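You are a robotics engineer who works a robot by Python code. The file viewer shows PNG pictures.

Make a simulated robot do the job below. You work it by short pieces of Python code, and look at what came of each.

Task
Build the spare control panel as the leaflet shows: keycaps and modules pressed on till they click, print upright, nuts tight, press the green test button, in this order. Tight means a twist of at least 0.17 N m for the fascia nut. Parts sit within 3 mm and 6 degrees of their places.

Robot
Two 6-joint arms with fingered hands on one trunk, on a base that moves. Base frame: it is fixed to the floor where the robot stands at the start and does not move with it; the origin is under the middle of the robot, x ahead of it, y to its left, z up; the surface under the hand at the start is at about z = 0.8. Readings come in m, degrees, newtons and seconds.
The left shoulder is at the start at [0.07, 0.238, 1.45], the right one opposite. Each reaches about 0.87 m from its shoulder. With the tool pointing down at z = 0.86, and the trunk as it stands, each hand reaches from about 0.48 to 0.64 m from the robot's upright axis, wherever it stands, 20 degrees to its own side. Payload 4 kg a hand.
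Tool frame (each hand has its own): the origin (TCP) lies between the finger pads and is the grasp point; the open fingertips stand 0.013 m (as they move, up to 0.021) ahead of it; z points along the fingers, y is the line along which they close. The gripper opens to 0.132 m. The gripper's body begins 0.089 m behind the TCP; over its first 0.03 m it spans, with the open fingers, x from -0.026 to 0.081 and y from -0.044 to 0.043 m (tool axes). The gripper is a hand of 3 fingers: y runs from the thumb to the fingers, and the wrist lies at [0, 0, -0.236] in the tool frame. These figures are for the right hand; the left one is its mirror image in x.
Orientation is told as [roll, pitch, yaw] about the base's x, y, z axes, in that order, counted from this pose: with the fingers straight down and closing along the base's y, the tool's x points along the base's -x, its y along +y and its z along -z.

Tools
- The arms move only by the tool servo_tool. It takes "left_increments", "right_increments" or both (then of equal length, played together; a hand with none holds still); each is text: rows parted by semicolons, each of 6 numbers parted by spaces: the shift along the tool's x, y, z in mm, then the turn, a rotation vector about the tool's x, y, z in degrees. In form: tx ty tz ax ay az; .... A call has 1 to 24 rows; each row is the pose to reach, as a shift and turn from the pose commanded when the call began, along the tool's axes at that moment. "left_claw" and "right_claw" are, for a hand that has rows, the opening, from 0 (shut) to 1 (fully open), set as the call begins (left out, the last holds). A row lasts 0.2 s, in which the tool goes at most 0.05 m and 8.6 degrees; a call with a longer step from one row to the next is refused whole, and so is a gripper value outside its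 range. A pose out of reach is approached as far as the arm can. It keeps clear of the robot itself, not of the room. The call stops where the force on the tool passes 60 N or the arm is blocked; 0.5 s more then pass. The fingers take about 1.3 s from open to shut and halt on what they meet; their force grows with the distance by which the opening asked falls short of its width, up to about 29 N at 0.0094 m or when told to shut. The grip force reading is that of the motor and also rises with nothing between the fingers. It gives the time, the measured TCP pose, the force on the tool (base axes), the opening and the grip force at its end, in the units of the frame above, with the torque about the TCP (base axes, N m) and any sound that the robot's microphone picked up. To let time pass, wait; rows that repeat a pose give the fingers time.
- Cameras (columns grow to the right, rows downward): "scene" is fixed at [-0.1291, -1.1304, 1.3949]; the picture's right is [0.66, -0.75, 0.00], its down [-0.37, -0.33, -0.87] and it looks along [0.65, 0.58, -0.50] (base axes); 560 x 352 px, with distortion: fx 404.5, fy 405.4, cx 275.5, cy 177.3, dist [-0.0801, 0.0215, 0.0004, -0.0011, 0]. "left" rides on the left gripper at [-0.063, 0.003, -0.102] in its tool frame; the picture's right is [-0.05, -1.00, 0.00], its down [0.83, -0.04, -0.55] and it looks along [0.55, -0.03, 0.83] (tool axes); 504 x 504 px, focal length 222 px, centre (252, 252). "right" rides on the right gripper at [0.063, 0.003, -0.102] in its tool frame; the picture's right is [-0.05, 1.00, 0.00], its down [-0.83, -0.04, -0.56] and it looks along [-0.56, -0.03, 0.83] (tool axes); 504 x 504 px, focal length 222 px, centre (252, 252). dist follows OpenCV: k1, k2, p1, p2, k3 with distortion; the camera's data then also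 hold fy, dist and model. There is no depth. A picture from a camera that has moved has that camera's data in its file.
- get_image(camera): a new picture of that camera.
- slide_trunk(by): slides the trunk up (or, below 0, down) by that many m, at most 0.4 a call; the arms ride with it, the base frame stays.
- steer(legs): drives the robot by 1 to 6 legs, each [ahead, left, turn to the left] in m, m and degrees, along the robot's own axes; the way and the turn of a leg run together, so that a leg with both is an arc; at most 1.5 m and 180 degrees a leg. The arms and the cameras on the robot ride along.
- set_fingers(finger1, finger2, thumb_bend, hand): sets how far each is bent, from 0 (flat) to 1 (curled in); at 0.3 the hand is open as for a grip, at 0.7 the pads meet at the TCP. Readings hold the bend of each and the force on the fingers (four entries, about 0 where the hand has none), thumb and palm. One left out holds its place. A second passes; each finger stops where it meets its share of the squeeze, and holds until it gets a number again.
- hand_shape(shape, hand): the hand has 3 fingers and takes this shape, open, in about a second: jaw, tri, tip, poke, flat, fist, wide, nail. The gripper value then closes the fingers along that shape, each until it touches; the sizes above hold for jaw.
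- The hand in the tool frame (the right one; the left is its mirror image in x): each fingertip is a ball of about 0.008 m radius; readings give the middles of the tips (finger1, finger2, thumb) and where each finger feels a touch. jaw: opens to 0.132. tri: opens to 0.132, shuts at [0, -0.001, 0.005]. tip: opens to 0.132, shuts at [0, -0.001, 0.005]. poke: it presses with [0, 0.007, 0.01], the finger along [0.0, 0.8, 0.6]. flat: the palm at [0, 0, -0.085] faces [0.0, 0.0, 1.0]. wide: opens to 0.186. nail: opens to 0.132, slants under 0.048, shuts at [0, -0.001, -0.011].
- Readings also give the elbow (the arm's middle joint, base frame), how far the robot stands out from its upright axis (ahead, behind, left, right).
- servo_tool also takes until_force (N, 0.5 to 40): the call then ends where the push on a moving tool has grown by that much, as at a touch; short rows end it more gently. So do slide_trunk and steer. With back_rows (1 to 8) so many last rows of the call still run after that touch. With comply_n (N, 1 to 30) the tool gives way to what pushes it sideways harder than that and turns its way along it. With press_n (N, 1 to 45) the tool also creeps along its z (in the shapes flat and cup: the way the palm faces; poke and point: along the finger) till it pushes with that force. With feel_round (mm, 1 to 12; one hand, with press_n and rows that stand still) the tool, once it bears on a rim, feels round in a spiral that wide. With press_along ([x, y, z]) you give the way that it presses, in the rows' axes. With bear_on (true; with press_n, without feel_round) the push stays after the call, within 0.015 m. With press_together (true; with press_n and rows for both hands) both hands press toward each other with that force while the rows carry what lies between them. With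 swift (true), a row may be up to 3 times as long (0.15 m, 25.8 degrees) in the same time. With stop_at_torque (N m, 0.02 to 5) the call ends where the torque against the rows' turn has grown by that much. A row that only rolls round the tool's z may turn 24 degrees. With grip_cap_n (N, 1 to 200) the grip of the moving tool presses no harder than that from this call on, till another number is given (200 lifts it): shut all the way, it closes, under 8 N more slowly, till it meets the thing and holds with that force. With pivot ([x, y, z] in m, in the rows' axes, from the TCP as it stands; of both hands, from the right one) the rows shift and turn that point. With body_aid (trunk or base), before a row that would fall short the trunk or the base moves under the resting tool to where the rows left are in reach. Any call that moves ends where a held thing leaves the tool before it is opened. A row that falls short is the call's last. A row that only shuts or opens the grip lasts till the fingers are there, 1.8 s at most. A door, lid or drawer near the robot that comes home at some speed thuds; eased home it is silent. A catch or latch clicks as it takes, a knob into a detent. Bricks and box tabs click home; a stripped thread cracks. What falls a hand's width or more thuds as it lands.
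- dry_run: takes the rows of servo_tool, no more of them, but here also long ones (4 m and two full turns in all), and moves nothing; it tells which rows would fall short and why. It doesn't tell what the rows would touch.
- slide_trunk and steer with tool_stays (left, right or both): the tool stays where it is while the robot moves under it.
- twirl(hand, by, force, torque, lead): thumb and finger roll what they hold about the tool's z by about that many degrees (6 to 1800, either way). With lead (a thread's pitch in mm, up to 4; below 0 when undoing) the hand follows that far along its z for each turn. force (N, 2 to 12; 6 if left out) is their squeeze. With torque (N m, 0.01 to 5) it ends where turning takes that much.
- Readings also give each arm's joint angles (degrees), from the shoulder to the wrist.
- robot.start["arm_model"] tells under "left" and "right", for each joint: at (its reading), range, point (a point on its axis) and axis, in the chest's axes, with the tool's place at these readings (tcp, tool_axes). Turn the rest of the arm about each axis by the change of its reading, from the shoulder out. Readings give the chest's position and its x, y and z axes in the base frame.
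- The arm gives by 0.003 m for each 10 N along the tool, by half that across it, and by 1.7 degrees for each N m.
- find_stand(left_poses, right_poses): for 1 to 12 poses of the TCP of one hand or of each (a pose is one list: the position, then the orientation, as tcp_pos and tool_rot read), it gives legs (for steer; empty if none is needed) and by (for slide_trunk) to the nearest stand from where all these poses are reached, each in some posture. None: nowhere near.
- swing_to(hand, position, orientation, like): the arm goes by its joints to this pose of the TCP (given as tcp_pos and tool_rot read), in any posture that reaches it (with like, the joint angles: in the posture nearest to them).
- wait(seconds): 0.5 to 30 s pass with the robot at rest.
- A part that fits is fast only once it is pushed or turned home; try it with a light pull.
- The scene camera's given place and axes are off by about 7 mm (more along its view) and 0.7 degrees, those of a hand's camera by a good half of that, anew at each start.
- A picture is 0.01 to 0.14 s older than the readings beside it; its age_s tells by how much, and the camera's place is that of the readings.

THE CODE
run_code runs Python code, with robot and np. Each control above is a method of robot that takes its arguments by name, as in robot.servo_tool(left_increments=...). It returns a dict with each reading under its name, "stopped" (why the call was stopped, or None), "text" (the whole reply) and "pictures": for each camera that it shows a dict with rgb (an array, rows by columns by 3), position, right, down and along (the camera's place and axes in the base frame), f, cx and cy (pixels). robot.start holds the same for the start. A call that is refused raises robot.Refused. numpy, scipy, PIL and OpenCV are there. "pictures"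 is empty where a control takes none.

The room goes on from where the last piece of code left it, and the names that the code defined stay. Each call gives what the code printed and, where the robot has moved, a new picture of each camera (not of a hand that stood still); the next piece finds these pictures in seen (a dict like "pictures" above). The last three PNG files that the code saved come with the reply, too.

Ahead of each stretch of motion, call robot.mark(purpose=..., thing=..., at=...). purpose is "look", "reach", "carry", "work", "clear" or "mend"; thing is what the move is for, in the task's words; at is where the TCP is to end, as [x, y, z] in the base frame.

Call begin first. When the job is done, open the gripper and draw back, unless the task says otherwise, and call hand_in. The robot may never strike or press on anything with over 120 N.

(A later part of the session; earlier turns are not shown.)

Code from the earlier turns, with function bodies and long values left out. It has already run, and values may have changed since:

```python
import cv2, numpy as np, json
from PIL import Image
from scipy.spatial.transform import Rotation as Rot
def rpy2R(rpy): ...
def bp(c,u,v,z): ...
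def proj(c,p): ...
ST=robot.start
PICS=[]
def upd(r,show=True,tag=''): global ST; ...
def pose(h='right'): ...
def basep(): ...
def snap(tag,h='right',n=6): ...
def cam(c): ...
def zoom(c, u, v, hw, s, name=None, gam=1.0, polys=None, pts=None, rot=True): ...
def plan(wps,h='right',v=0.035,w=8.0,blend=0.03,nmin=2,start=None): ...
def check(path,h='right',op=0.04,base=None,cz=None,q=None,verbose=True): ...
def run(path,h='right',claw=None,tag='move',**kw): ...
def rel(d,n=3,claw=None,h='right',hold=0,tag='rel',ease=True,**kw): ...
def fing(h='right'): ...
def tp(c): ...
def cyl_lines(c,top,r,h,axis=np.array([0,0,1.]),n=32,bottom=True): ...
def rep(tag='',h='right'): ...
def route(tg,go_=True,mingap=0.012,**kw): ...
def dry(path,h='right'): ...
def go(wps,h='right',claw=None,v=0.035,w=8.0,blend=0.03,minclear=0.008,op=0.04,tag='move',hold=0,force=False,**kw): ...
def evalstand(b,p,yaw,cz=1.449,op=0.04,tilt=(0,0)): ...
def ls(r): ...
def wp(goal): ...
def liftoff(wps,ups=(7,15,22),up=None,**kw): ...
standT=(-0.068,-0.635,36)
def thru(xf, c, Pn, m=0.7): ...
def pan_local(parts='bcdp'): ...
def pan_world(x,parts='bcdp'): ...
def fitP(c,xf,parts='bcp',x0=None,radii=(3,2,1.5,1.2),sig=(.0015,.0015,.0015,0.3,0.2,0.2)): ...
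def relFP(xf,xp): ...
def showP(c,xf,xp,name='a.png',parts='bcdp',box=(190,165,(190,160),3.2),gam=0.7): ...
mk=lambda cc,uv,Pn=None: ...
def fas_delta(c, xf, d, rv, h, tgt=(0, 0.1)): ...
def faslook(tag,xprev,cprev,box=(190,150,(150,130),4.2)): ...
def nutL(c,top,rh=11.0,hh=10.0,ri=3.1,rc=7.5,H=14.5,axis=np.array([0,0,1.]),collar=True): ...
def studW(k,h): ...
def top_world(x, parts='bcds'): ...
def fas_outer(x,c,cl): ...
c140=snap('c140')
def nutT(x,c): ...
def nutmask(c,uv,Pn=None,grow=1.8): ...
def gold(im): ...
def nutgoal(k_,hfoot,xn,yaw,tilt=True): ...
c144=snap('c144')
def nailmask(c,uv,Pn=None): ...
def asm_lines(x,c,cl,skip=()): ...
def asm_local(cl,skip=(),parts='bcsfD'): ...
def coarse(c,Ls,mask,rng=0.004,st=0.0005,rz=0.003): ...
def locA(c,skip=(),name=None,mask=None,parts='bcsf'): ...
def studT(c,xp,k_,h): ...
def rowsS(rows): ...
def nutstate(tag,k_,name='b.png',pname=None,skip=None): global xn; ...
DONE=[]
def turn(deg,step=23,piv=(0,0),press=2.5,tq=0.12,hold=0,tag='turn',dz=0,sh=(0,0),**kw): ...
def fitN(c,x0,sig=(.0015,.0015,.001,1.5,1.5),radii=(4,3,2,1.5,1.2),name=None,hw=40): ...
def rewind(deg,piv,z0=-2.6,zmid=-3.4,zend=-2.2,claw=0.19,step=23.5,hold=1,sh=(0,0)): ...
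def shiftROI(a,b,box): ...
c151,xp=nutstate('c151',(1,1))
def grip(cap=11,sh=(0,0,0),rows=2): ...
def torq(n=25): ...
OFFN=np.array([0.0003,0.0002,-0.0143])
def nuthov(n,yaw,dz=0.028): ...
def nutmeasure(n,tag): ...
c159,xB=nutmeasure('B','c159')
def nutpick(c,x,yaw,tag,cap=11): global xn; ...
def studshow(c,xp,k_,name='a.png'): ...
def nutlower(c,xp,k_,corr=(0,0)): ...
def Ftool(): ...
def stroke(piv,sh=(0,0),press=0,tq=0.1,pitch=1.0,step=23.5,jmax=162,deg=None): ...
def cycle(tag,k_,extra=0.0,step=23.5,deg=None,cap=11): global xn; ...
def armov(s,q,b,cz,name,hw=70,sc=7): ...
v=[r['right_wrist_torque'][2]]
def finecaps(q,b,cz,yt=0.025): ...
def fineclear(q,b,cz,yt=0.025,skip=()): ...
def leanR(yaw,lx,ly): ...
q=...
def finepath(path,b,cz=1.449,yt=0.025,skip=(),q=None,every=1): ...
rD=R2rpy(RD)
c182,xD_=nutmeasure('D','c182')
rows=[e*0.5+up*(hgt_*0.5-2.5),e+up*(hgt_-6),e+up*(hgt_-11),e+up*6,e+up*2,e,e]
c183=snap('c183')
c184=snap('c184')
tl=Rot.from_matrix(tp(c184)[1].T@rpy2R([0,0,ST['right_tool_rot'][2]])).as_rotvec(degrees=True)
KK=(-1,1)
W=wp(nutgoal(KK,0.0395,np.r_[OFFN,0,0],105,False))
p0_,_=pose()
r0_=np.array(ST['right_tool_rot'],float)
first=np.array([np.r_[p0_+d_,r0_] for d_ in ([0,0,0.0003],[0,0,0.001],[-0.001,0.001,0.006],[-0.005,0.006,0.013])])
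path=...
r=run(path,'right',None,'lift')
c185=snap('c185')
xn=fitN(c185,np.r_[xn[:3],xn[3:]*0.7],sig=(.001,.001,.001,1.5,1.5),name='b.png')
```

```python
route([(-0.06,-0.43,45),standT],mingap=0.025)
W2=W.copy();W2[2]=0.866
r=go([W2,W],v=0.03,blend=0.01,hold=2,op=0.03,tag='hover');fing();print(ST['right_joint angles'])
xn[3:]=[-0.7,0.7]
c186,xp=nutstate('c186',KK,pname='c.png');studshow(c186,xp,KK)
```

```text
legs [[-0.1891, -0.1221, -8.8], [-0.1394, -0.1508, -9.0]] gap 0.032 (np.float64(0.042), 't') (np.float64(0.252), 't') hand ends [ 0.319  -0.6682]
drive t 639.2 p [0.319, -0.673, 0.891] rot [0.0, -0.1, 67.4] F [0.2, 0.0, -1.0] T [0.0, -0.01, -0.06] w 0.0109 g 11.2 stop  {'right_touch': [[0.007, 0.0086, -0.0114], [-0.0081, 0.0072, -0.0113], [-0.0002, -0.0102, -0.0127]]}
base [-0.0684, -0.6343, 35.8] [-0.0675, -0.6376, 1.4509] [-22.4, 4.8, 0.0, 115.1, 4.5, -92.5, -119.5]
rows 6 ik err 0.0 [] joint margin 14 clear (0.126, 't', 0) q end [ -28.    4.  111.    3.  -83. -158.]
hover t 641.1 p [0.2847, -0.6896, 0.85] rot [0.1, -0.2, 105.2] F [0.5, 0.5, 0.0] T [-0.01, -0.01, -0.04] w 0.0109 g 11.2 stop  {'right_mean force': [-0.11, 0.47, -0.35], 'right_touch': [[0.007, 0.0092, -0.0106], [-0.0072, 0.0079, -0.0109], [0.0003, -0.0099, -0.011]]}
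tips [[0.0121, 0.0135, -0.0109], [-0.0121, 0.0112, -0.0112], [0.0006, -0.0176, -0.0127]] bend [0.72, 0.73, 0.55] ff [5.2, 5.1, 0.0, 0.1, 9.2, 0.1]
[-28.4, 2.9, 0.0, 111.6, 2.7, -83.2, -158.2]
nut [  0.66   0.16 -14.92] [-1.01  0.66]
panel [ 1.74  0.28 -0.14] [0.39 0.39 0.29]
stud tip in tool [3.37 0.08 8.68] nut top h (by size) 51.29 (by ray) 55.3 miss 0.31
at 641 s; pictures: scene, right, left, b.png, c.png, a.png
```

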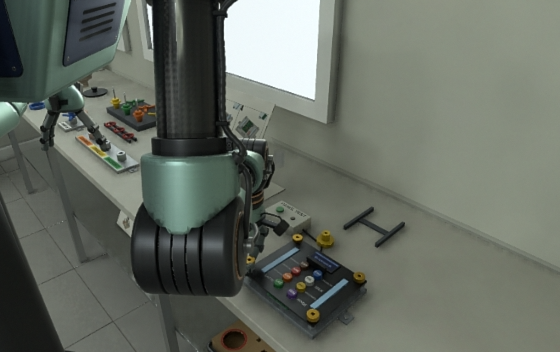

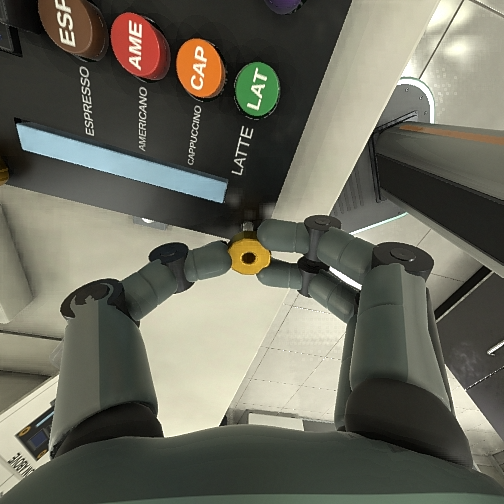

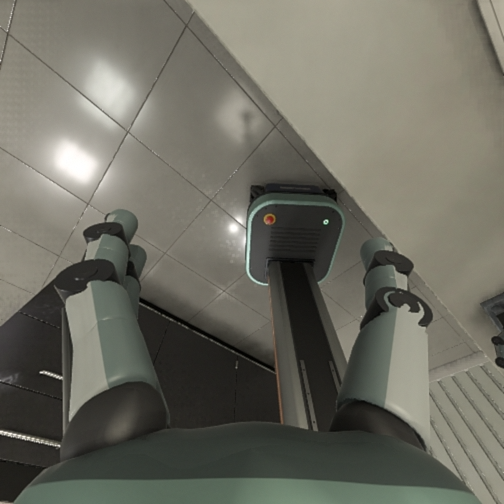

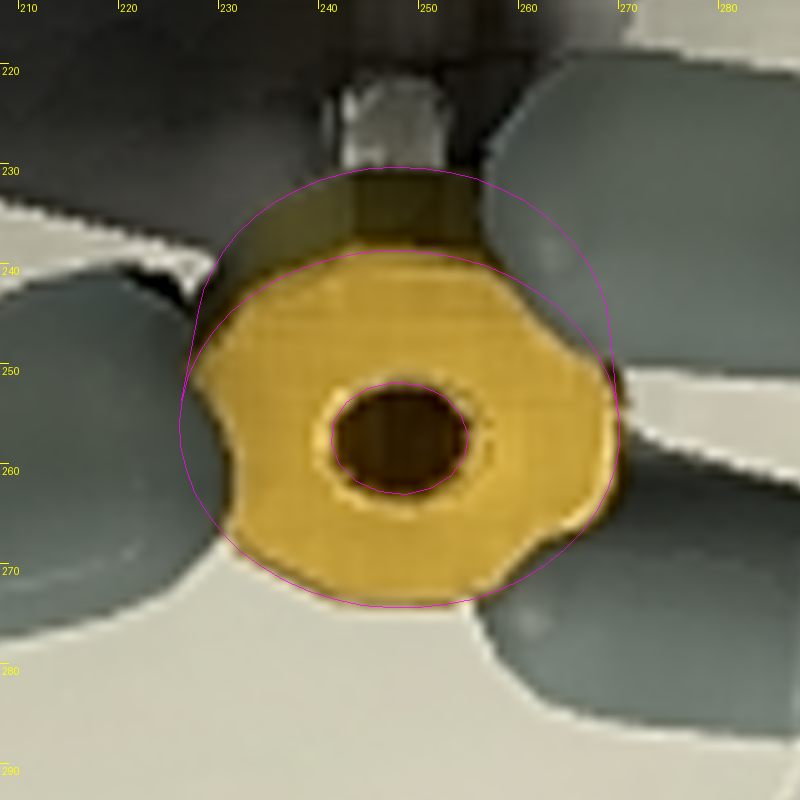

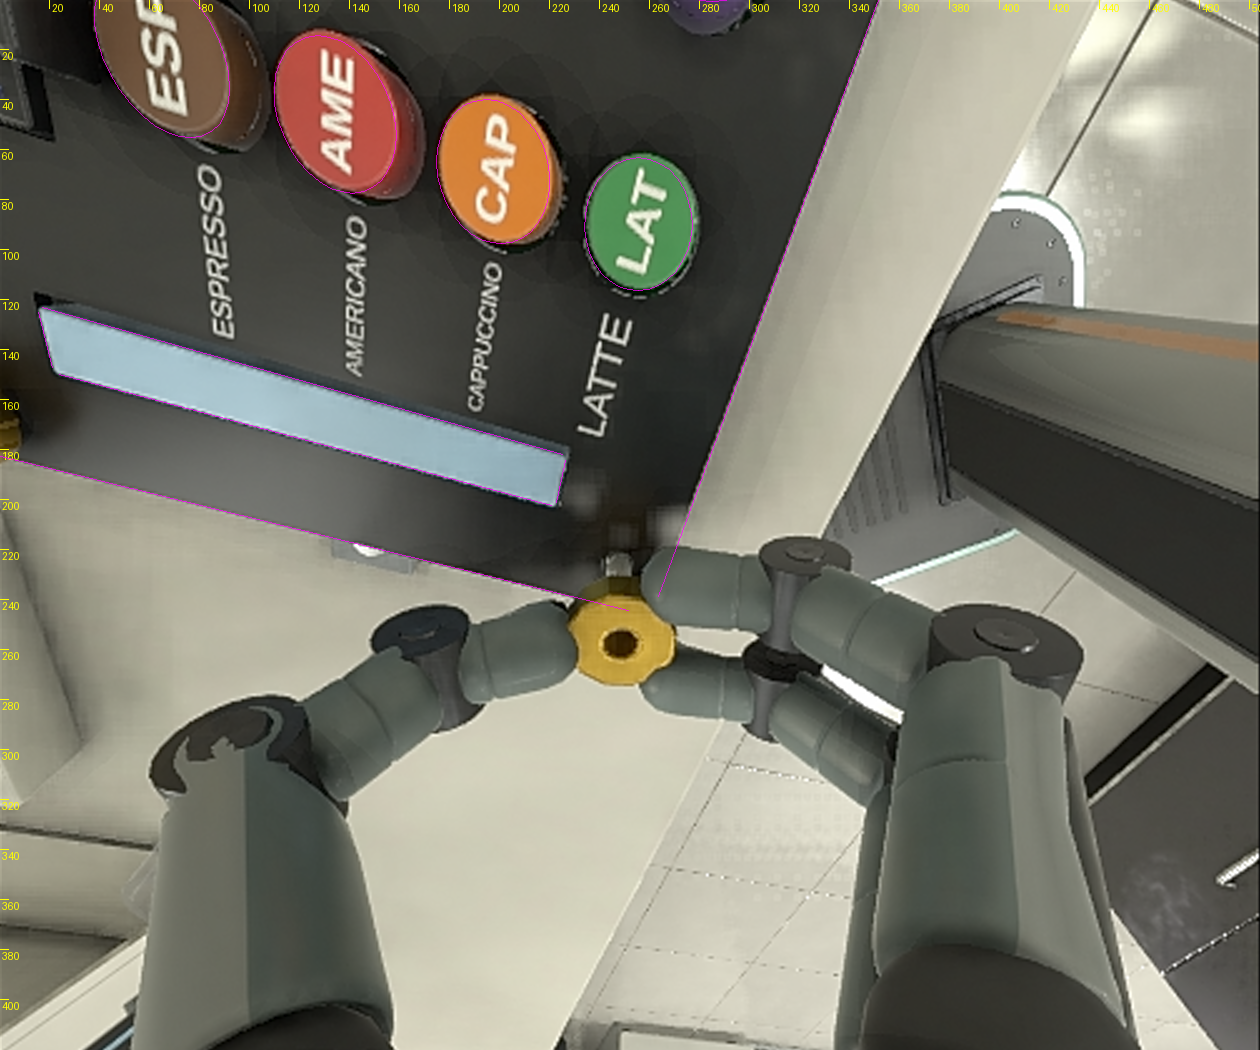

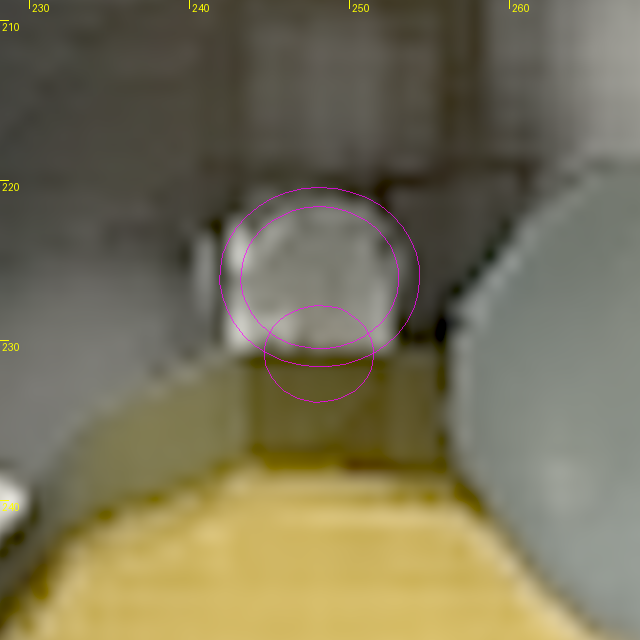

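```python
r=nutlower(c186,xp,KK,corr=(0.1,-0.45))
xn[3:]=0
c187,xp=nutstate('c187',KK);print(Ftool().round(1))
```

```text
to tip [ 2.81 -0.54 10.8 ]
lower t 643.4 p [0.2852, -0.692, 0.8353] rot [0.1, -0.1, 105.1] F [-1.7, 2.6, -1.2] T [-0.04, -0.04, -0.02] w 0.0109 g 10.7 stop stopped in row 9 (right hand): the force on the tool changed by as much as  {'right_touch': [[0.0064, 0.0082, -0.0109], [-0.0079, 0.009, -0.0106], [0.0001, -0.0096, -0.012]]}
tips [[0.0121, 0.0126, -0.0108], [-0.0121, 0.0112, -0.0112], [0.0006, -0.0176, -0.0127]] bend [0.73, 0.73, 0.55] ff [5.4, 8.0, 0.0, 0.1, 8.7, 0.0]
nut [  0.61   0.27 -15.22] [-0.35 -0.06]
panel [ 0.83 -0.39 -0.81] [ 0.24  0.59 -0.05]
stud tip in tool [ 1.24  0.93 -5.25] nut top h (by size) 37.66 (by ray) 38.75 miss 0.67
[-3.   1.   1.2]
at 643 s; pictures: scene, right, b.png
```

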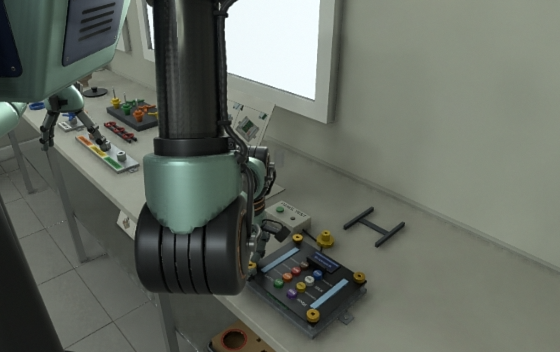

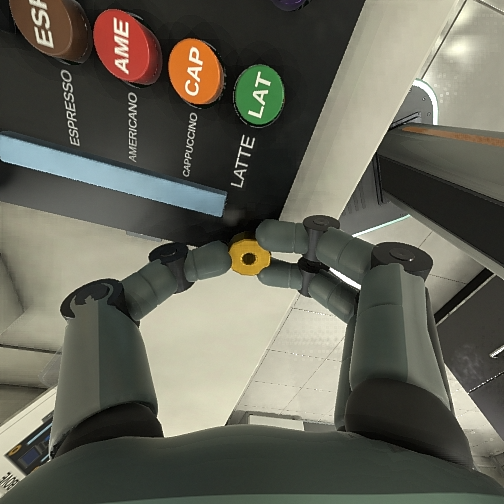

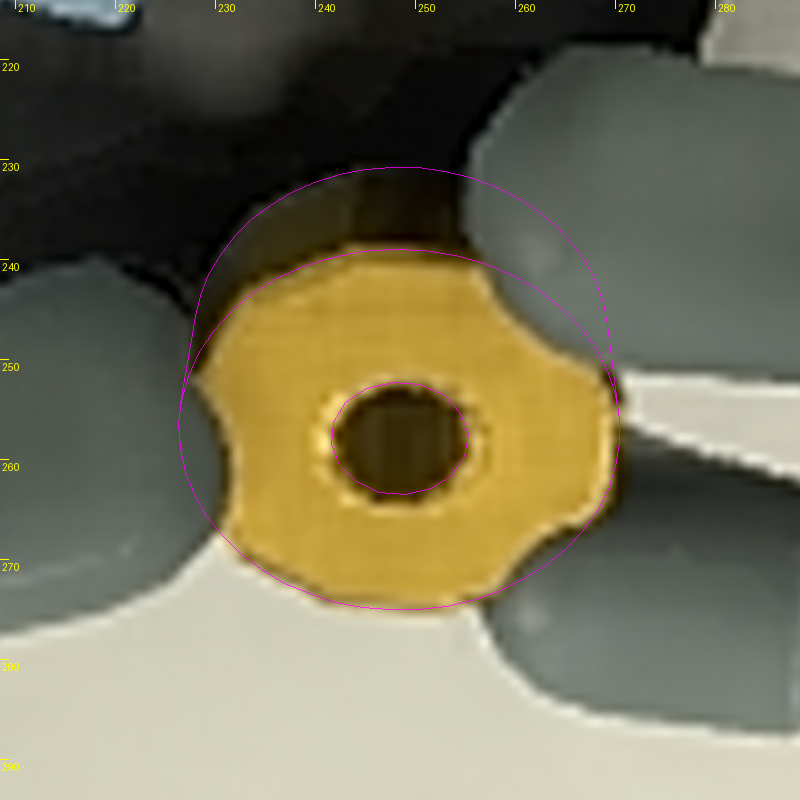

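```python
robot.mark(purpose='work',thing='fascia nut',at=[0.285,-0.692,0.832])
TURNED=[]
r=stroke((0.5,0.1),sh=(-0.6,0.2),press=2.5,tq=0.12)
c188=snap('c188');xn=fitN(c188,np.r_[xn[:3],0,0],sig=(.001,.001,.001,0.5,0.5))
if not r['stopped']:
    for i,t_ in enumerate(('c189','c190','c191')):
        r=cycle(t_,KK,extra=-0.6 if i==0 else 0.3)
        if r['stopped'] or r.get('heard'): break
```

```text
stroke t 647.8 p [0.283, -0.6923, 0.8356] rot [-0.1, 0.1, 145.1] F [-2.2, 2.3, 2.0] T [-0.02, -0.05, 0.05] w 0.0113 g 11.1 stop  {'right_touch': [[0.0062, 0.0082, -0.0123], [-0.0074, 0.0066, -0.0107], [-0.0005, -0.0116, -0.0113]]}
tips [[0.0118, 0.0115, -0.0122], [-0.0121, 0.0112, -0.0112], [0.0006, -0.0176, -0.0127]] bend [0.73, 0.73, 0.55] ff [5.4, 7.4, 0.0, 0.1, 10.3, 0.0]
turned [320.] sum 320 F tool [-3.1 -0.6 -2. ]
nut [  0.87  -0.25 -16.41] [-0.2  -0.12]
rewind t 651.4 p [0.2835, -0.6931, 0.8371] rot [-0.1, -0.1, 107.7] F [0.4, 0.9, -0.4] T [-0.03, 0.02, 0.02] w 0.0246 g 0.1 stop  
tips [[0.0121, 0.0196, -0.011], [-0.0112, 0.0205, -0.01], [0.0, -0.0222, -0.0125]] bend [0.68, 0.68, 0.51] ff [0.0, 0.0, 0.0, 0.0, 0.0, 0.0]
j7 -160.8
nut [ -0.25   0.05 -14.31] [-1.04  0.46]
panel [-0.75 -0.85  0.95] [ 0.17  0.62 -0.23]
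stud tip in tool [ 0.55  0.62 -5.02] nut top h (by size) 36.98 (by ray) 38.27 miss 0.57
close t 652.7 p [0.2835, -0.6934, 0.8367] rot [0.2, -0.1, 107.9] F [0.0, -0.6, 0.4] T [0.0, 0.02, 0.01] w 0.012 g 7.2 stop  {'right_touch': [[0.0073, 0.0063, -0.011], [-0.0071, 0.0093, -0.0115], [-0.0001, -0.0103, -0.0118]]}
tips [[0.0117, 0.0121, -0.0108], [-0.0121, 0.0125, -0.0119], [-0.0004, -0.0167, -0.0121]] bend [0.73, 0.72, 0.54] ff [2.8, 3.5, 0.0, 0.0, 4.9, 0.0]
nut [ -0.49  -0.09 -14.71] [-0.1   0.19]
stroke t 656.0 p [0.2828, -0.6932, 0.8363] rot [0.2, -0.1, 144.6] F [-1.8, -1.0, -0.3] T [0.0, -0.04, 0.05] w 0.01 g 10.6 stop  {'right_touch': [[0.0075, 0.0072, -0.0111], [-0.008, 0.0074, -0.0108], [0.0004, -0.0115, -0.0113]]}
tips [[0.0114, 0.0108, -0.0106], [-0.0126, 0.0122, -0.0105], [-0.0004, -0.0167, -0.0121]] bend [0.73, 0.73, 0.54] ff [5.5, 7.4, 0.0, 0.0, 8.7, 0.1]
turned [320. 323.] sum 643 F tool [-0.9  1.9  0.3]
nut [  0.01  -0.31 -15.11] [-0.09  0.21]
rewind t 659.4 p [0.2825, -0.6935, 0.8368] rot [0.3, 0.2, 108.3] F [0.0, 0.7, 0.1] T [0.01, 0.02, -0.03] w 0.0247 g 0.1 stop  
tips [[0.0122, 0.0194, -0.0112], [-0.0122, 0.021, -0.0107], [-0.0001, -0.0225, -0.0122]] bend [0.68, 0.67, 0.51] ff [0.0, 0.0, 0.1, 0.0, 0.1, 0.0]
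j7 -161.4
nut [ -0.66  -0.43 -13.96] [-1.34  0.16]
panel [-1.35 -0.68  1.23] [ 0.18  0.59 -0.23]
stud tip in tool [ 0.16  0.12 -5.57] nut top h (by size) 36.08 (by ray) 37.46 miss 0.6
close t 660.8 p [0.2854, -0.6931, 0.8358] rot [0.2, 0.1, 108.2] F [-0.3, -0.4, 0.9] T [-0.01, -0.02, 0.01] w 0.0136 g 7.4 stop  {'right_touch': [[0.0063, 0.0099, -0.0111], [-0.0078, 0.0079, -0.0113], [0.0006, -0.0108, -0.0119]]}
tips [[0.0117, 0.0143, -0.0116], [-0.0118, 0.0129, -0.0116], [-0.0004, -0.0162, -0.0118]] bend [0.72, 0.72, 0.54] ff [3.2, 2.9, 0.0, 0.0, 4.4, 0.0]
nut [  0.46   0.42 -14.9 ] [-0.06 -0.03]
stroke t 664.1 p [0.2843, -0.6909, 0.8342] rot [0.0, -0.2, 144.7] F [-2.7, -1.2, 0.3] T [0.02, 0.0, -0.01] w 0.0129 g 10.9 stop  {'right_touch': [[0.0068, 0.009, -0.0121], [-0.008, 0.0078, -0.0115], [0.0007, -0.0095, -0.013]]}
tips [[0.0122, 0.0116, -0.0123], [-0.0118, 0.0129, -0.0116], [-0.0005, -0.0168, -0.0131]] bend [0.73, 0.72, 0.54] ff [5.6, 6.1, 0.0, 0.0, 6.1, 0.0]
turned [320. 323. 323.] sum 966 F tool [-1.5  2.5 -0.3]
nut [  0.19   0.59 -15.53] [-0.2  -0.08]
rewind t 667.6 p [0.2873, -0.6923, 0.8348] rot [-0.1, 0.0, 108.3] F [0.7, 0.4, 0.9] T [0.01, 0.0, 0.01] w 0.0256 g 0.1 stop  
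tips [[0.0118, 0.0209, -0.0107], [-0.0124, 0.0215, -0.0111], [0.0001, -0.022, -0.0118]] bend [0.68, 0.67, 0.51] ff [0.1, 0.0, 0.1, 0.0, 0.0, 0.0]
j7 -161.4
nut [  0.48   2.24 -14.23] [-1.73  0.5 ]
panel [ 1.29 -1.27  0.07] [ 0.19  0.64 -0.24]
stud tip in tool [ 1.18  2.73 -6.46] nut top h (by size) 35.46 (by ray) 36.6 miss 0.52
close t 668.5 p [0.2843, -0.6915, 0.8349] rot [0.1, 0.1, 108.2] F [0.7, -0.3, -0.7] T [0.0, -0.04, -0.02] w 0.0158 g 10.4 stop  {'right_touch': [None, None, [0.0012, -0.0122, -0.0111]]}
tips [[0.0113, 0.0152, -0.01], [-0.0119, 0.0132, -0.011], [0.0, -0.0195, -0.0119]] bend [0.71, 0.72, 0.53] ff [0.3, 0.2, 0.0, 0.0, 1.2, 0.0]
nut [  0.34  -0.73 -13.7 ] [-0.27  0.38]
stroke t 671.8 p [0.2841, -0.6926, 0.8343] rot [0.0, -0.1, 144.9] F [0.6, 1.0, 0.4] T [-0.03, 0.03, 0.02] w 0.0124 g 11.1 stop  {'right_touch': [[0.0066, 0.0094, -0.0106], [-0.008, 0.008, -0.0102], [0.0021, -0.0101, -0.0119]]}
tips [[0.0122, 0.0126, -0.011], [-0.012, 0.0127, -0.0111], [-0.0003, -0.0172, -0.0115]] bend [0.72, 0.72, 0.55] ff [4.8, 6.3, 0.0, 0.1, 8.7, 0.0]
turned [320. 323. 323. 323.] sum 1290 F tool [-0.1 -1.2 -0.4]
nut [  0.41   0.31 -14.55] [-0.3   0.37]
at 672 s; pictures: scene, right, b.png, a.png
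```

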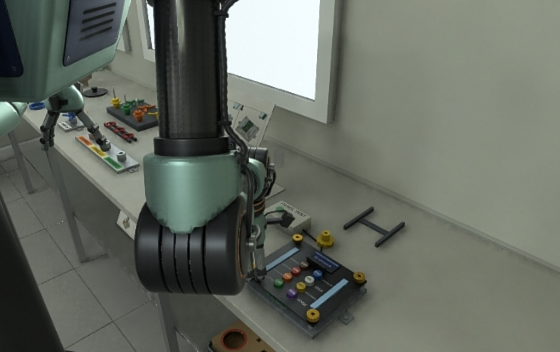

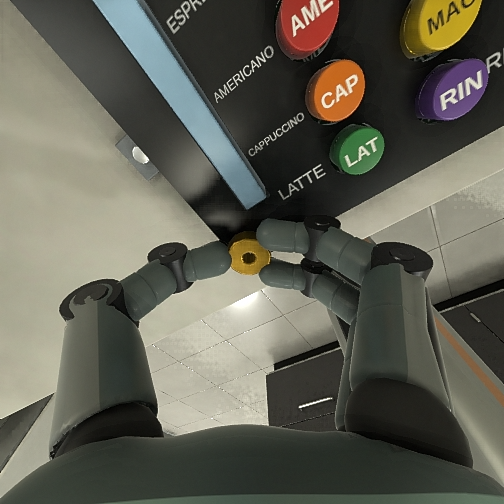

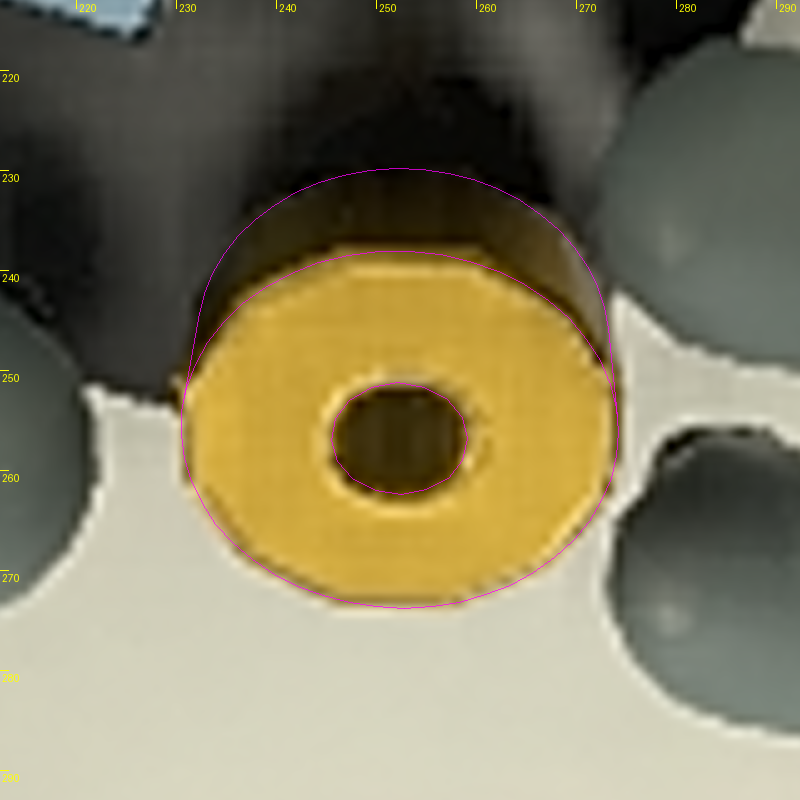

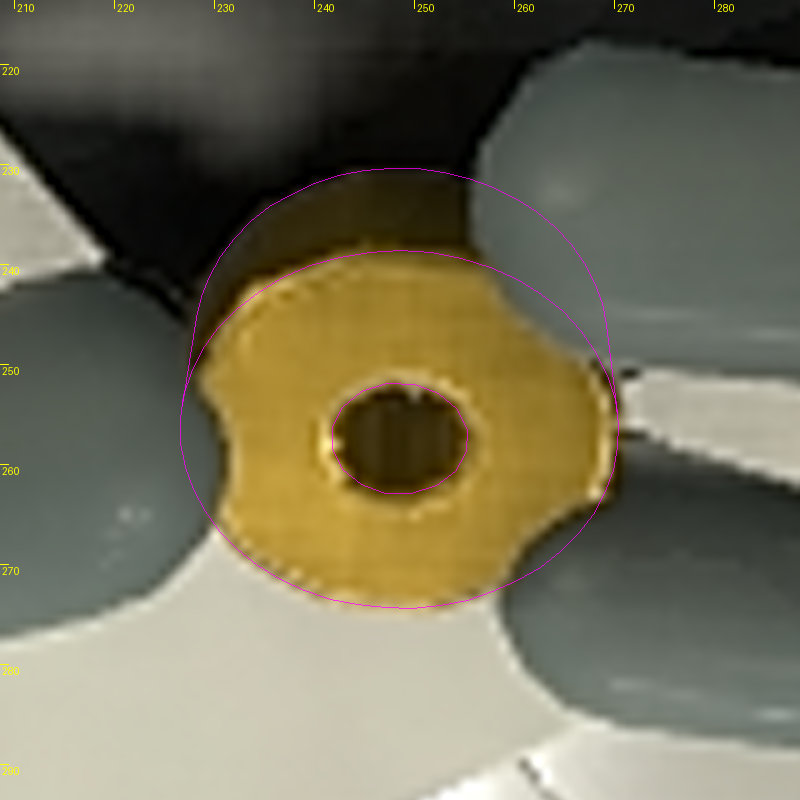

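```python
r=cycle('c192',KK,extra=0.2,deg=152);print(r['stopped'])
if not r['stopped']:
    r=cycle('c193',KK,extra=0.2,deg=1522-sum(TURNED),step=20);print(r['stopped'])
```

```text
rewind t 675.7 p [0.2845, -0.6931, 0.8344] rot [0.1, 0.0, 108.0] F [-0.1, 0.5, 0.9] T [-0.01, 0.0, 0.0] w 0.0235 g 0.0 stop  
tips [[0.0121, 0.0213, -0.0107], [-0.0119, 0.0208, -0.0111], [0.0003, -0.0212, -0.0118]] bend [0.68, 0.68, 0.51] ff [0.0, 0.1, 0.0, 0.0, 0.1, 0.0]
j7 -161.1
nut [ -0.34  -0.78 -13.4 ] [-1.2  -0.91]
panel [ 1.14 -0.58  0.16] [ 0.18  0.64 -0.24]
stud tip in tool [ 0.6  -0.26 -6.96] nut top h (by size) 34.12 (by ray) 35.62 miss 0.51
close t 676.6 p [0.2828, -0.6914, 0.8339] rot [0.2, 0.0, 108.0] F [0.1, 0.0, 0.9] T [0.01, 0.05, 0.01] w 0.0139 g 2.2 stop  {'right_touch': [[0.0061, 0.0097, -0.0108], [-0.0072, 0.0069, -0.0095], [0.001, -0.0108, -0.0116]]}
tips [[0.0124, 0.0147, -0.0112], [-0.0122, 0.0129, -0.0092], [0.0002, -0.0186, -0.0109]] bend [0.72, 0.72, 0.53] ff [0.3, 0.5, 0.0, 0.0, 0.8, 0.0]
nut [  0.77  -0.84 -15.29] [-0.37  0.01]
stroke t 678.5 p [0.2852, -0.6929, 0.8314] rot [-0.2, 0.2, -44.3] F [-1.8, -1.5, 0.0] T [0.01, -0.02, 0.03] w 0.0104 g 10.6 stop  {'right_touch': [[0.007, 0.0091, -0.0114], [-0.0078, 0.0059, -0.0105], [0.0007, -0.0117, -0.0123]]}
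tips [[0.0121, 0.0118, -0.0108], [-0.012, 0.0107, -0.0119], [0.0004, -0.0167, -0.0122]] bend [0.73, 0.73, 0.54] ff [5.9, 4.8, 0.1, 0.0, 11.9, 0.0]
turned [320. 323. 323. 323. 152.] sum 1442 F tool [ 0.2 -2.3  0. ]
nut [  1.72  -0.48 -16.4 ] [0.   0.43]
None
rewind t 680.6 p [0.2838, -0.6911, 0.8346] rot [0.3, 0.2, 108.5] F [-0.4, -0.1, 0.0] T [0.03, 0.02, 0.01] w 0.0247 g 0.0 stop  
tips [[0.012, 0.0208, -0.0095], [-0.0114, 0.0216, -0.011], [0.0, -0.0219, -0.0116]] bend [0.68, 0.67, 0.51] ff [0.0, 0.1, 0.0, 0.1, 0.1, 0.0]
j7 -161.8
nut [  2.21  -0.59 -12.38] [-0.84 -1.06]
panel [ 1.16 -0.64 -0.68] [ 0.29  0.67 -0.17]
stud tip in tool [ 2.88 -0.1  -6.04] nut top h (by size) 34.03 (by ray) 35.26 miss 0.52
close t 682.0 p [0.2855, -0.6924, 0.8335] rot [0.3, 0.3, 108.2] F [-1.0, -0.1, -0.4] T [0.0, -0.01, -0.02] w 0.0138 g 7.6 stop  {'right_touch': [[0.0082, 0.0076, -0.0109], [-0.0059, 0.0091, -0.011], [-0.0014, -0.0103, -0.0129]]}
tips [[0.0122, 0.0132, -0.0114], [-0.0127, 0.0139, -0.0108], [-0.0002, -0.0177, -0.0124]] bend [0.72, 0.72, 0.54] ff [3.8, 2.9, 0.0, 0.0, 4.3, 0.1]
nut [  0.25   0.52 -15.09] [-0.16  0.04]
stroke t 683.2 p [0.2846, -0.692, 0.8319] rot [-0.1, 0.2, 28.3] F [-2.2, -2.8, 0.7] T [0.03, 0.01, 0.05] w 0.0119 g 10.5 stop  {'right_touch': [[0.0083, 0.0078, -0.0108], [-0.0066, 0.0076, -0.0109], [0.0002, -0.0106, -0.0118]]}
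tips [[0.012, 0.0113, -0.0115], [-0.0121, 0.012, -0.0108], [0.0007, -0.0168, -0.0118]] bend [0.73, 0.73, 0.55] ff [7.0, 3.7, 0.0, 0.0, 8.7, 0.0]
turned [320. 323. 323. 323. 152.  80.] sum 1522 F tool [ 3.3 -1.4 -0.7]
nut [  0.91   0.42 -15.85] [-0.15  0.13]
None
at 683 s; pictures: scene, right, b.png, a.png
```

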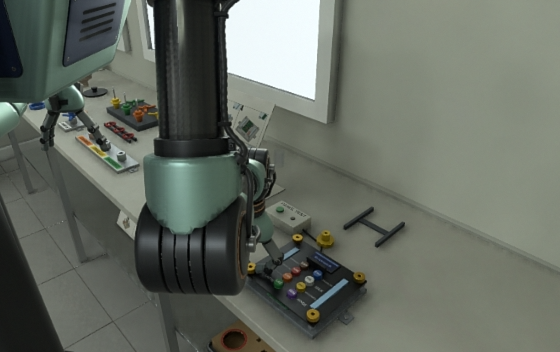

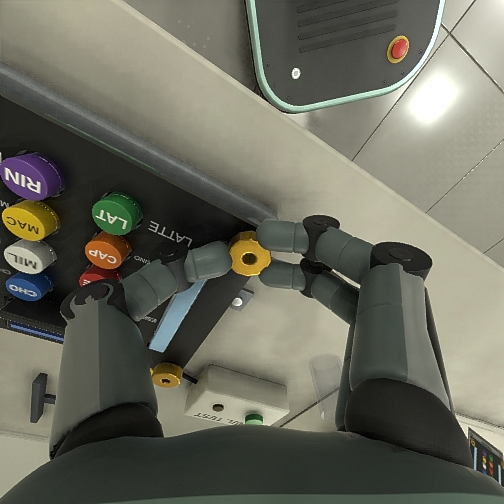

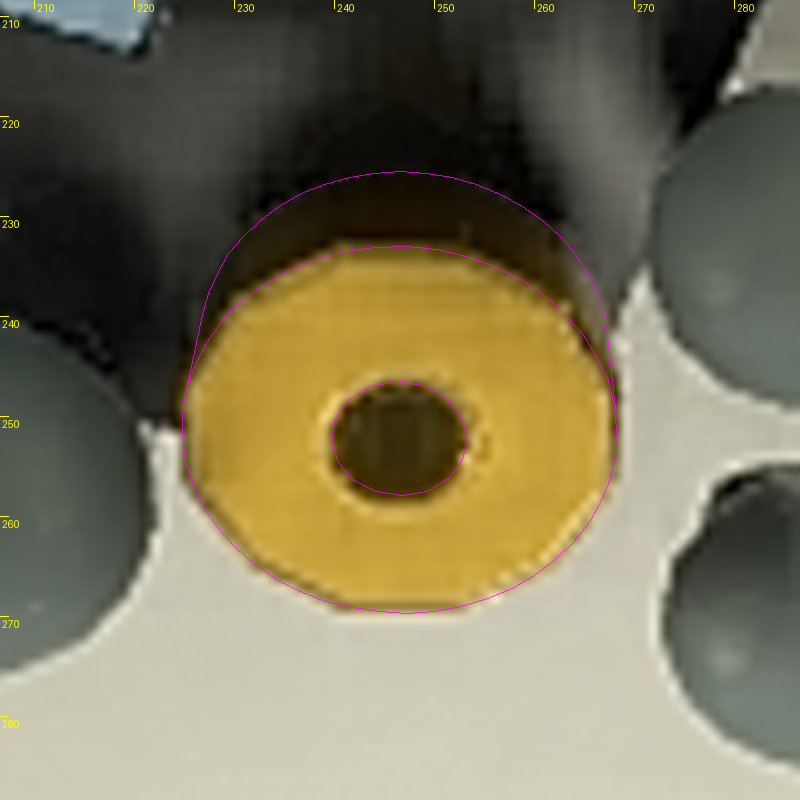

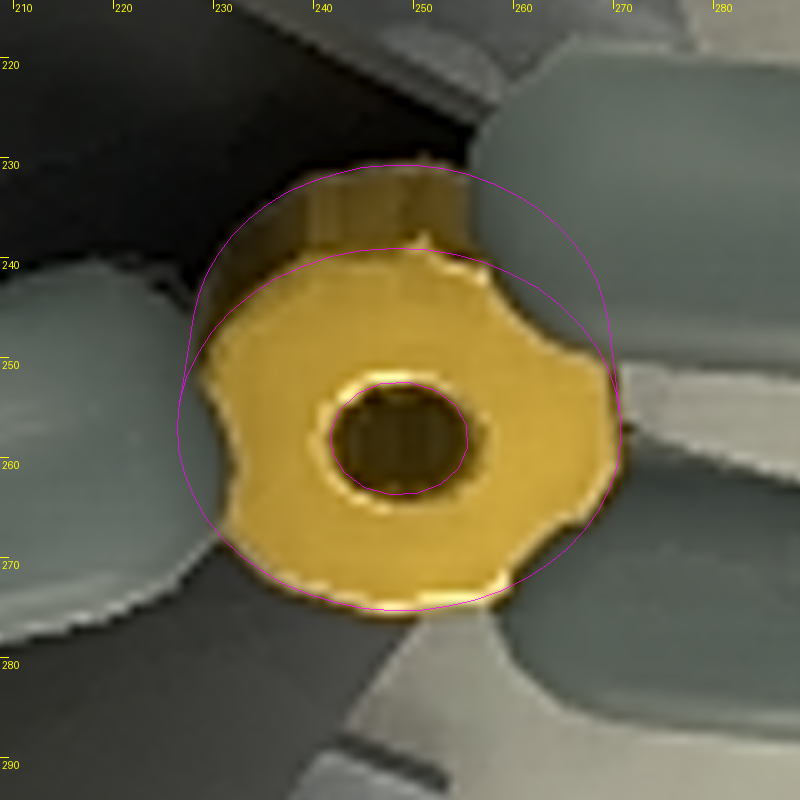

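```python
r=grip(26,(0.6,-0.2,-0.4),rows=2);T0=ST['right_wrist_torque'][2]
r=turn(55.2,2.3,(0.6,0.3),press=0,tq=round(min(0.22,max(0.05,0.25-T0)),3));print(r['stopped'])
v=[r['right_wrist_torque'][2]]
q=robot.wait(seconds=0.5);upd(q,False);v.append(q['right_wrist_torque'][2]);print(v,q['right_mean force'],q.get('heard'))
c194,xp=nutstate('c194',KK)
```

```text
close t 683.7 p [0.2848, -0.6925, 0.832] rot [-0.1, 0.3, 28.3] F [-2.3, -2.7, -0.3] T [0.02, -0.04, 0.01] w 0.0105 g 25.7 stop  {'right_touch': [[0.0076, 0.0086, -0.0109], [-0.0076, 0.0074, -0.0118], [0.0004, -0.0094, -0.0126]]}
tips [[0.012, 0.0113, -0.0115], [-0.012, 0.0122, -0.0126], [0.0003, -0.0152, -0.0123]] bend [0.73, 0.73, 0.56] ff [14.6, 11.0, 0.1, 0.0, 20.9, 0.0]
Traceback (most recent call last):
  File "code319", line 2, in <module>
    r=turn(55.2,2.3,(0.6,0.3),press=0,tq=round(min(0.22,max(0.05,0.25-T0)),3));print(r['stopped'])
  File "code267", line 6, in turn
    r=robot.servo_tool(right_increments=rowsS(rows),**kw);upd(r,False);rep(tag,'right');fing();print('j7',ST['right_joint angles'][6]);return r
Refused: the rows must be a list of 1 to 24 entries
at 684 s; pictures: scene
```

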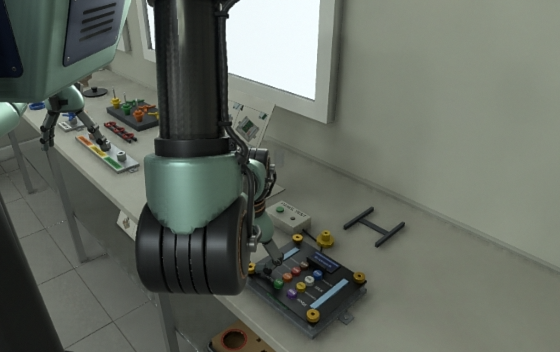

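```python
r=turn(54,2.3,(0.6,0.3),press=0,tq=0.22);print(r['stopped'])
v=[r['right_wrist_torque'][2]]
q=robot.wait(seconds=0.5);upd(q,False);v.append(q['right_wrist_torque'][2]);print(v,q['right_mean force'],q.get('heard'))
c194,xp=nutstate('c194',KK)
```

```text
turn t 692.4 p [0.283, -0.6939, 0.833] rot [0.0, 0.3, -20.3] F [-1.2, -0.3, 0.2] T [0.02, -0.02, 0.21] w 0.0089 g 26.2 stop stopped in row 23 (right hand): the torque grew by the amount asked; the co {'right_touch': [[0.0077, 0.0081, -0.0115], [-0.0084, 0.0081, -0.0109], [0.0013, -0.0097, -0.0118]]}
tips [[0.0116, 0.0108, -0.0113], [-0.0116, 0.0114, -0.0112], [0.0, -0.0151, -0.0121]] bend [0.73, 0.73, 0.56] ff [19.5, 14.7, 0.0, 0.1, 25.4, 0.0]
j7 -32.8
stopped in row 23 (right hand): the torque grew by the amount asked; the commanded pose is now the measured one
[0.21, 0.21] [-1.63, 0.37, -0.32] None
nut [  1.27   1.15 -16.65] [0.41 0.08]
panel [-0.59 -0.94  0.74] [ 0.05 -0.28 -0.14]
stud tip in tool [-0.34  0.71 -7.72] nut top h (by size) 36.64 (by ray) 34.39 miss 0.33
at 693 s; pictures: scene, right, b.png
```

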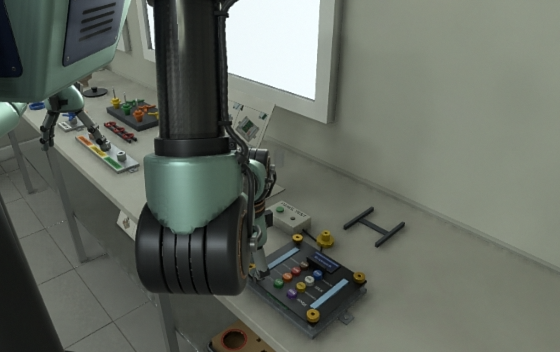

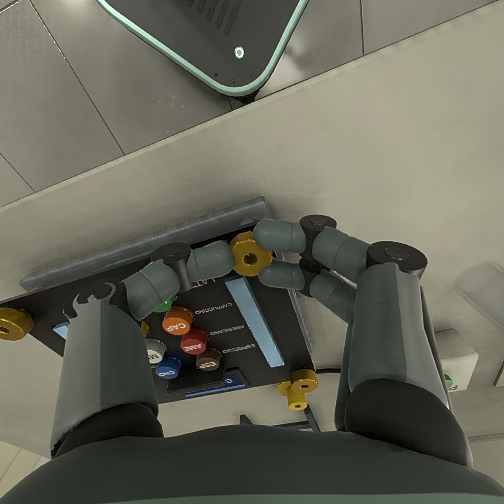

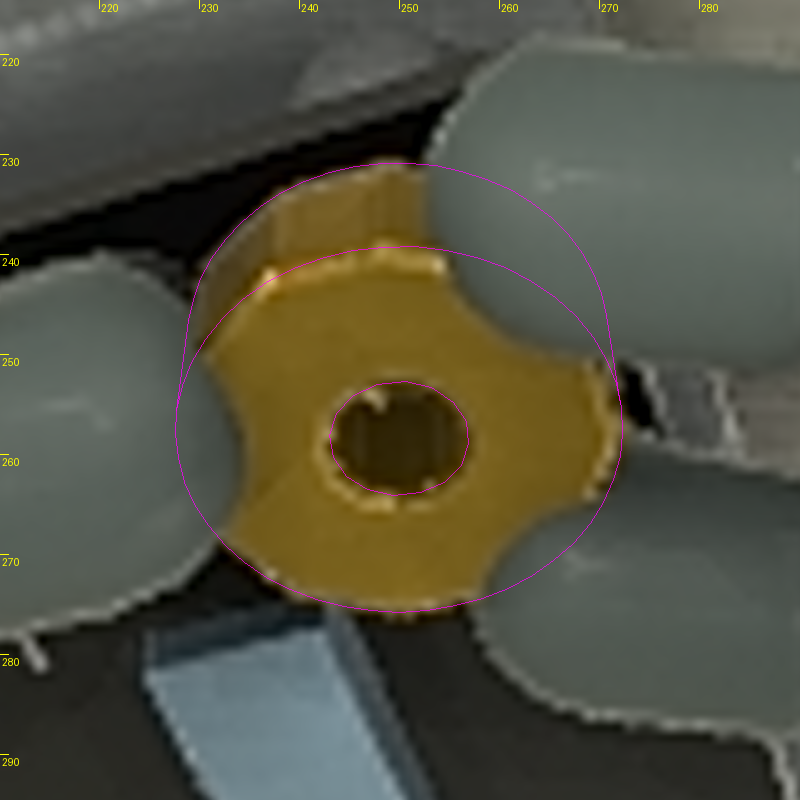

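```python
r=turn(3.2,1.6,(0.6,0.5),press=0,tq=0,hold=2);print(r.get('heard'))
DONE.append(KK)
T={c['tag']:c for c in PICS if c['h']=='right'}
BT=np.array([0.4893,-0.5948,0.8373]);ims=[]
for c_ in (c159,c151,c144,c140,T['c147'],T['c181']):
    uv=proj(cam(c_),BT)[0];z_=(BT-cam(c_)['position'])@cam(c_)['along'];hw=0.035*222/z_
    ims.append(np.array(zoom(c_,uv[0],uv[1],hw,200/hw+1e-6,polys=cyl_lines(c_,BT,0.011,0.006),rot=False))[:400,:400])
Image.fromarray(np.vstack([np.hstack(ims[:3]),np.hstack(ims[3:])])).save('a.png')
```

```text
turn t 693.8 p [0.2828, -0.6938, 0.833] rot [-0.1, 0.3, -23.4] F [-2.6, -1.2, -0.4] T [0.08, -0.05, 0.2] w 0.009 g 26.3 stop  {'right_mean force': [-2.71, -1.09, -0.49], 'right_touch': [[0.0079, 0.0078, -0.0117], [-0.0086, 0.0085, -0.0114], [0.0009, -0.0105, -0.0118]]}
tips [[0.0116, 0.0108, -0.0113], [-0.0116, 0.0114, -0.0112], [0.0, -0.0151, -0.0121]] bend [0.73, 0.73, 0.56] ff [19.6, 14.5, 0.0, 0.1, 26.2, 0.0]
j7 -29.7
None
at 694 s; pictures: scene, right, a.png
```

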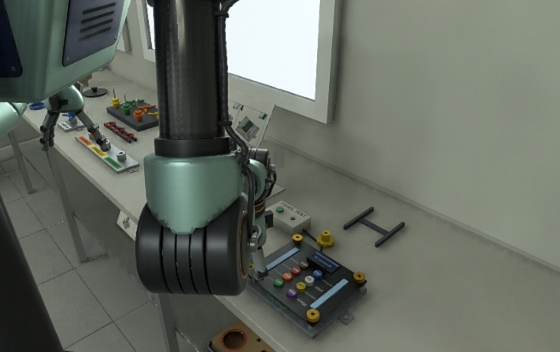

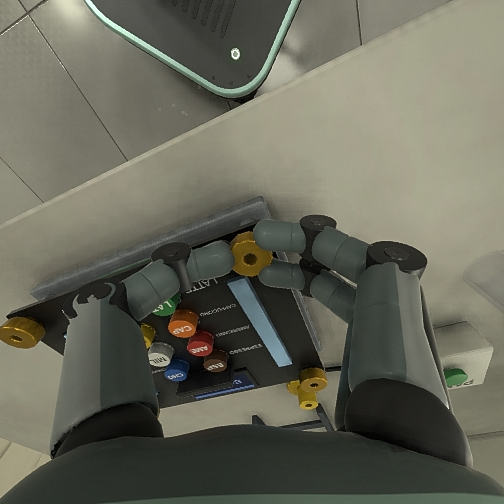

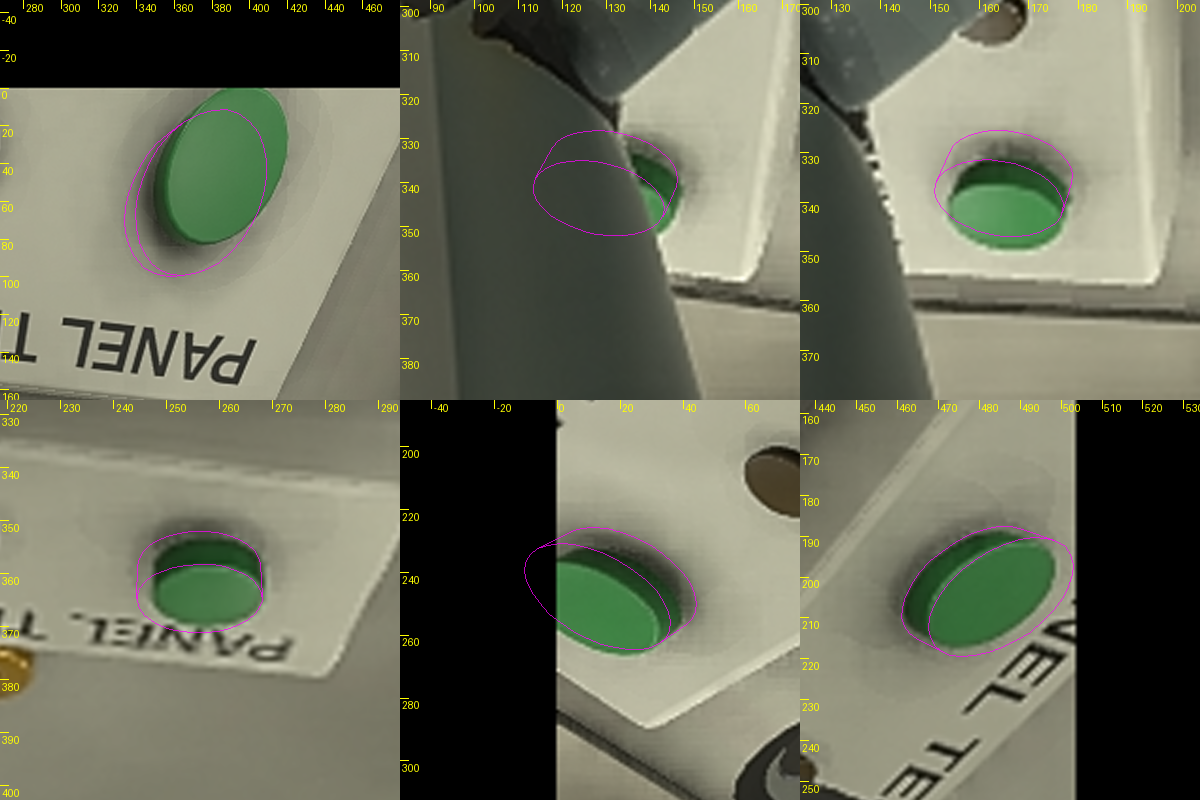

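```python
import inspect
for i in range(3):
    r=robot.wait(seconds=0.5)
    print(r['right_wrist_torque'], r.get('right_tcp_pos'), r.get('right_tool_rot'))
print(r['text'])
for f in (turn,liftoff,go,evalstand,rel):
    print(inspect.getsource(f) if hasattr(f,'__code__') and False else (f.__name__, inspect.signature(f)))
```

```text
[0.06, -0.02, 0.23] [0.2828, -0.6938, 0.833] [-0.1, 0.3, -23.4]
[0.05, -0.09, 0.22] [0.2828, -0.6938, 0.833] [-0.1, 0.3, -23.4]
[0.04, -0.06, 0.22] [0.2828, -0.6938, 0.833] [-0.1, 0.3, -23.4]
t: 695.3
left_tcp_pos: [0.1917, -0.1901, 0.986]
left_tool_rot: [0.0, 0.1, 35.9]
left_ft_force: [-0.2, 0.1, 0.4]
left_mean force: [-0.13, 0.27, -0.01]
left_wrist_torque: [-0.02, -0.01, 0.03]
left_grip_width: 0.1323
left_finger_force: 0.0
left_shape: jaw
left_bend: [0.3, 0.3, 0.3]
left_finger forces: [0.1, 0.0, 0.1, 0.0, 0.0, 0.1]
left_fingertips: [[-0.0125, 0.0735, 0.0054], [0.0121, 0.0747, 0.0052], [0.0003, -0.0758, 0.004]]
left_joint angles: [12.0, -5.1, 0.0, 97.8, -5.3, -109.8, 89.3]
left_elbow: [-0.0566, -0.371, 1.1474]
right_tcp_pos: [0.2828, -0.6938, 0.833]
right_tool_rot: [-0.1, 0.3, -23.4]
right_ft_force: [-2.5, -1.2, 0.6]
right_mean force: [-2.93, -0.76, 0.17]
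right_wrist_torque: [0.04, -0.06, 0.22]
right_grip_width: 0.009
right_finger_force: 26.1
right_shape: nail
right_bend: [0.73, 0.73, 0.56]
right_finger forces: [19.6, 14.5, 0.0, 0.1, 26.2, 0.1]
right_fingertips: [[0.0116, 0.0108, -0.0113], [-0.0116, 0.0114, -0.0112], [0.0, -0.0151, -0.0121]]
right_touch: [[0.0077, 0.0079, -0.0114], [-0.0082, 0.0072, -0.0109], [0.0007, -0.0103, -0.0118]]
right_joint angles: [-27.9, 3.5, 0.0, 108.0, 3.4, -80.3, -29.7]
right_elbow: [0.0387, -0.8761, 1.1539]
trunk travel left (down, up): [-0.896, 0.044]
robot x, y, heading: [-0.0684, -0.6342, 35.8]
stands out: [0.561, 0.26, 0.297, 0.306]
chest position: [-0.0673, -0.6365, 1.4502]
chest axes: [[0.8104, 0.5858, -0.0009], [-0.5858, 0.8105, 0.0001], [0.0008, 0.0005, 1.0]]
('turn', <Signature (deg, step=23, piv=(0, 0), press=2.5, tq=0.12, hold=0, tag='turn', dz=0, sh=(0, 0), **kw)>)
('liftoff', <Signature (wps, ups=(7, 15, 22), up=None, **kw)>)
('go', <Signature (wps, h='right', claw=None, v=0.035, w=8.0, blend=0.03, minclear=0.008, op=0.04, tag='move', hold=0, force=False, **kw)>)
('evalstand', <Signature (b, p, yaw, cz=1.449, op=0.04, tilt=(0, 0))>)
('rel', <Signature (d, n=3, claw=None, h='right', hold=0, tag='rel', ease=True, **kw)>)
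at 695 s; pictures: scene
```

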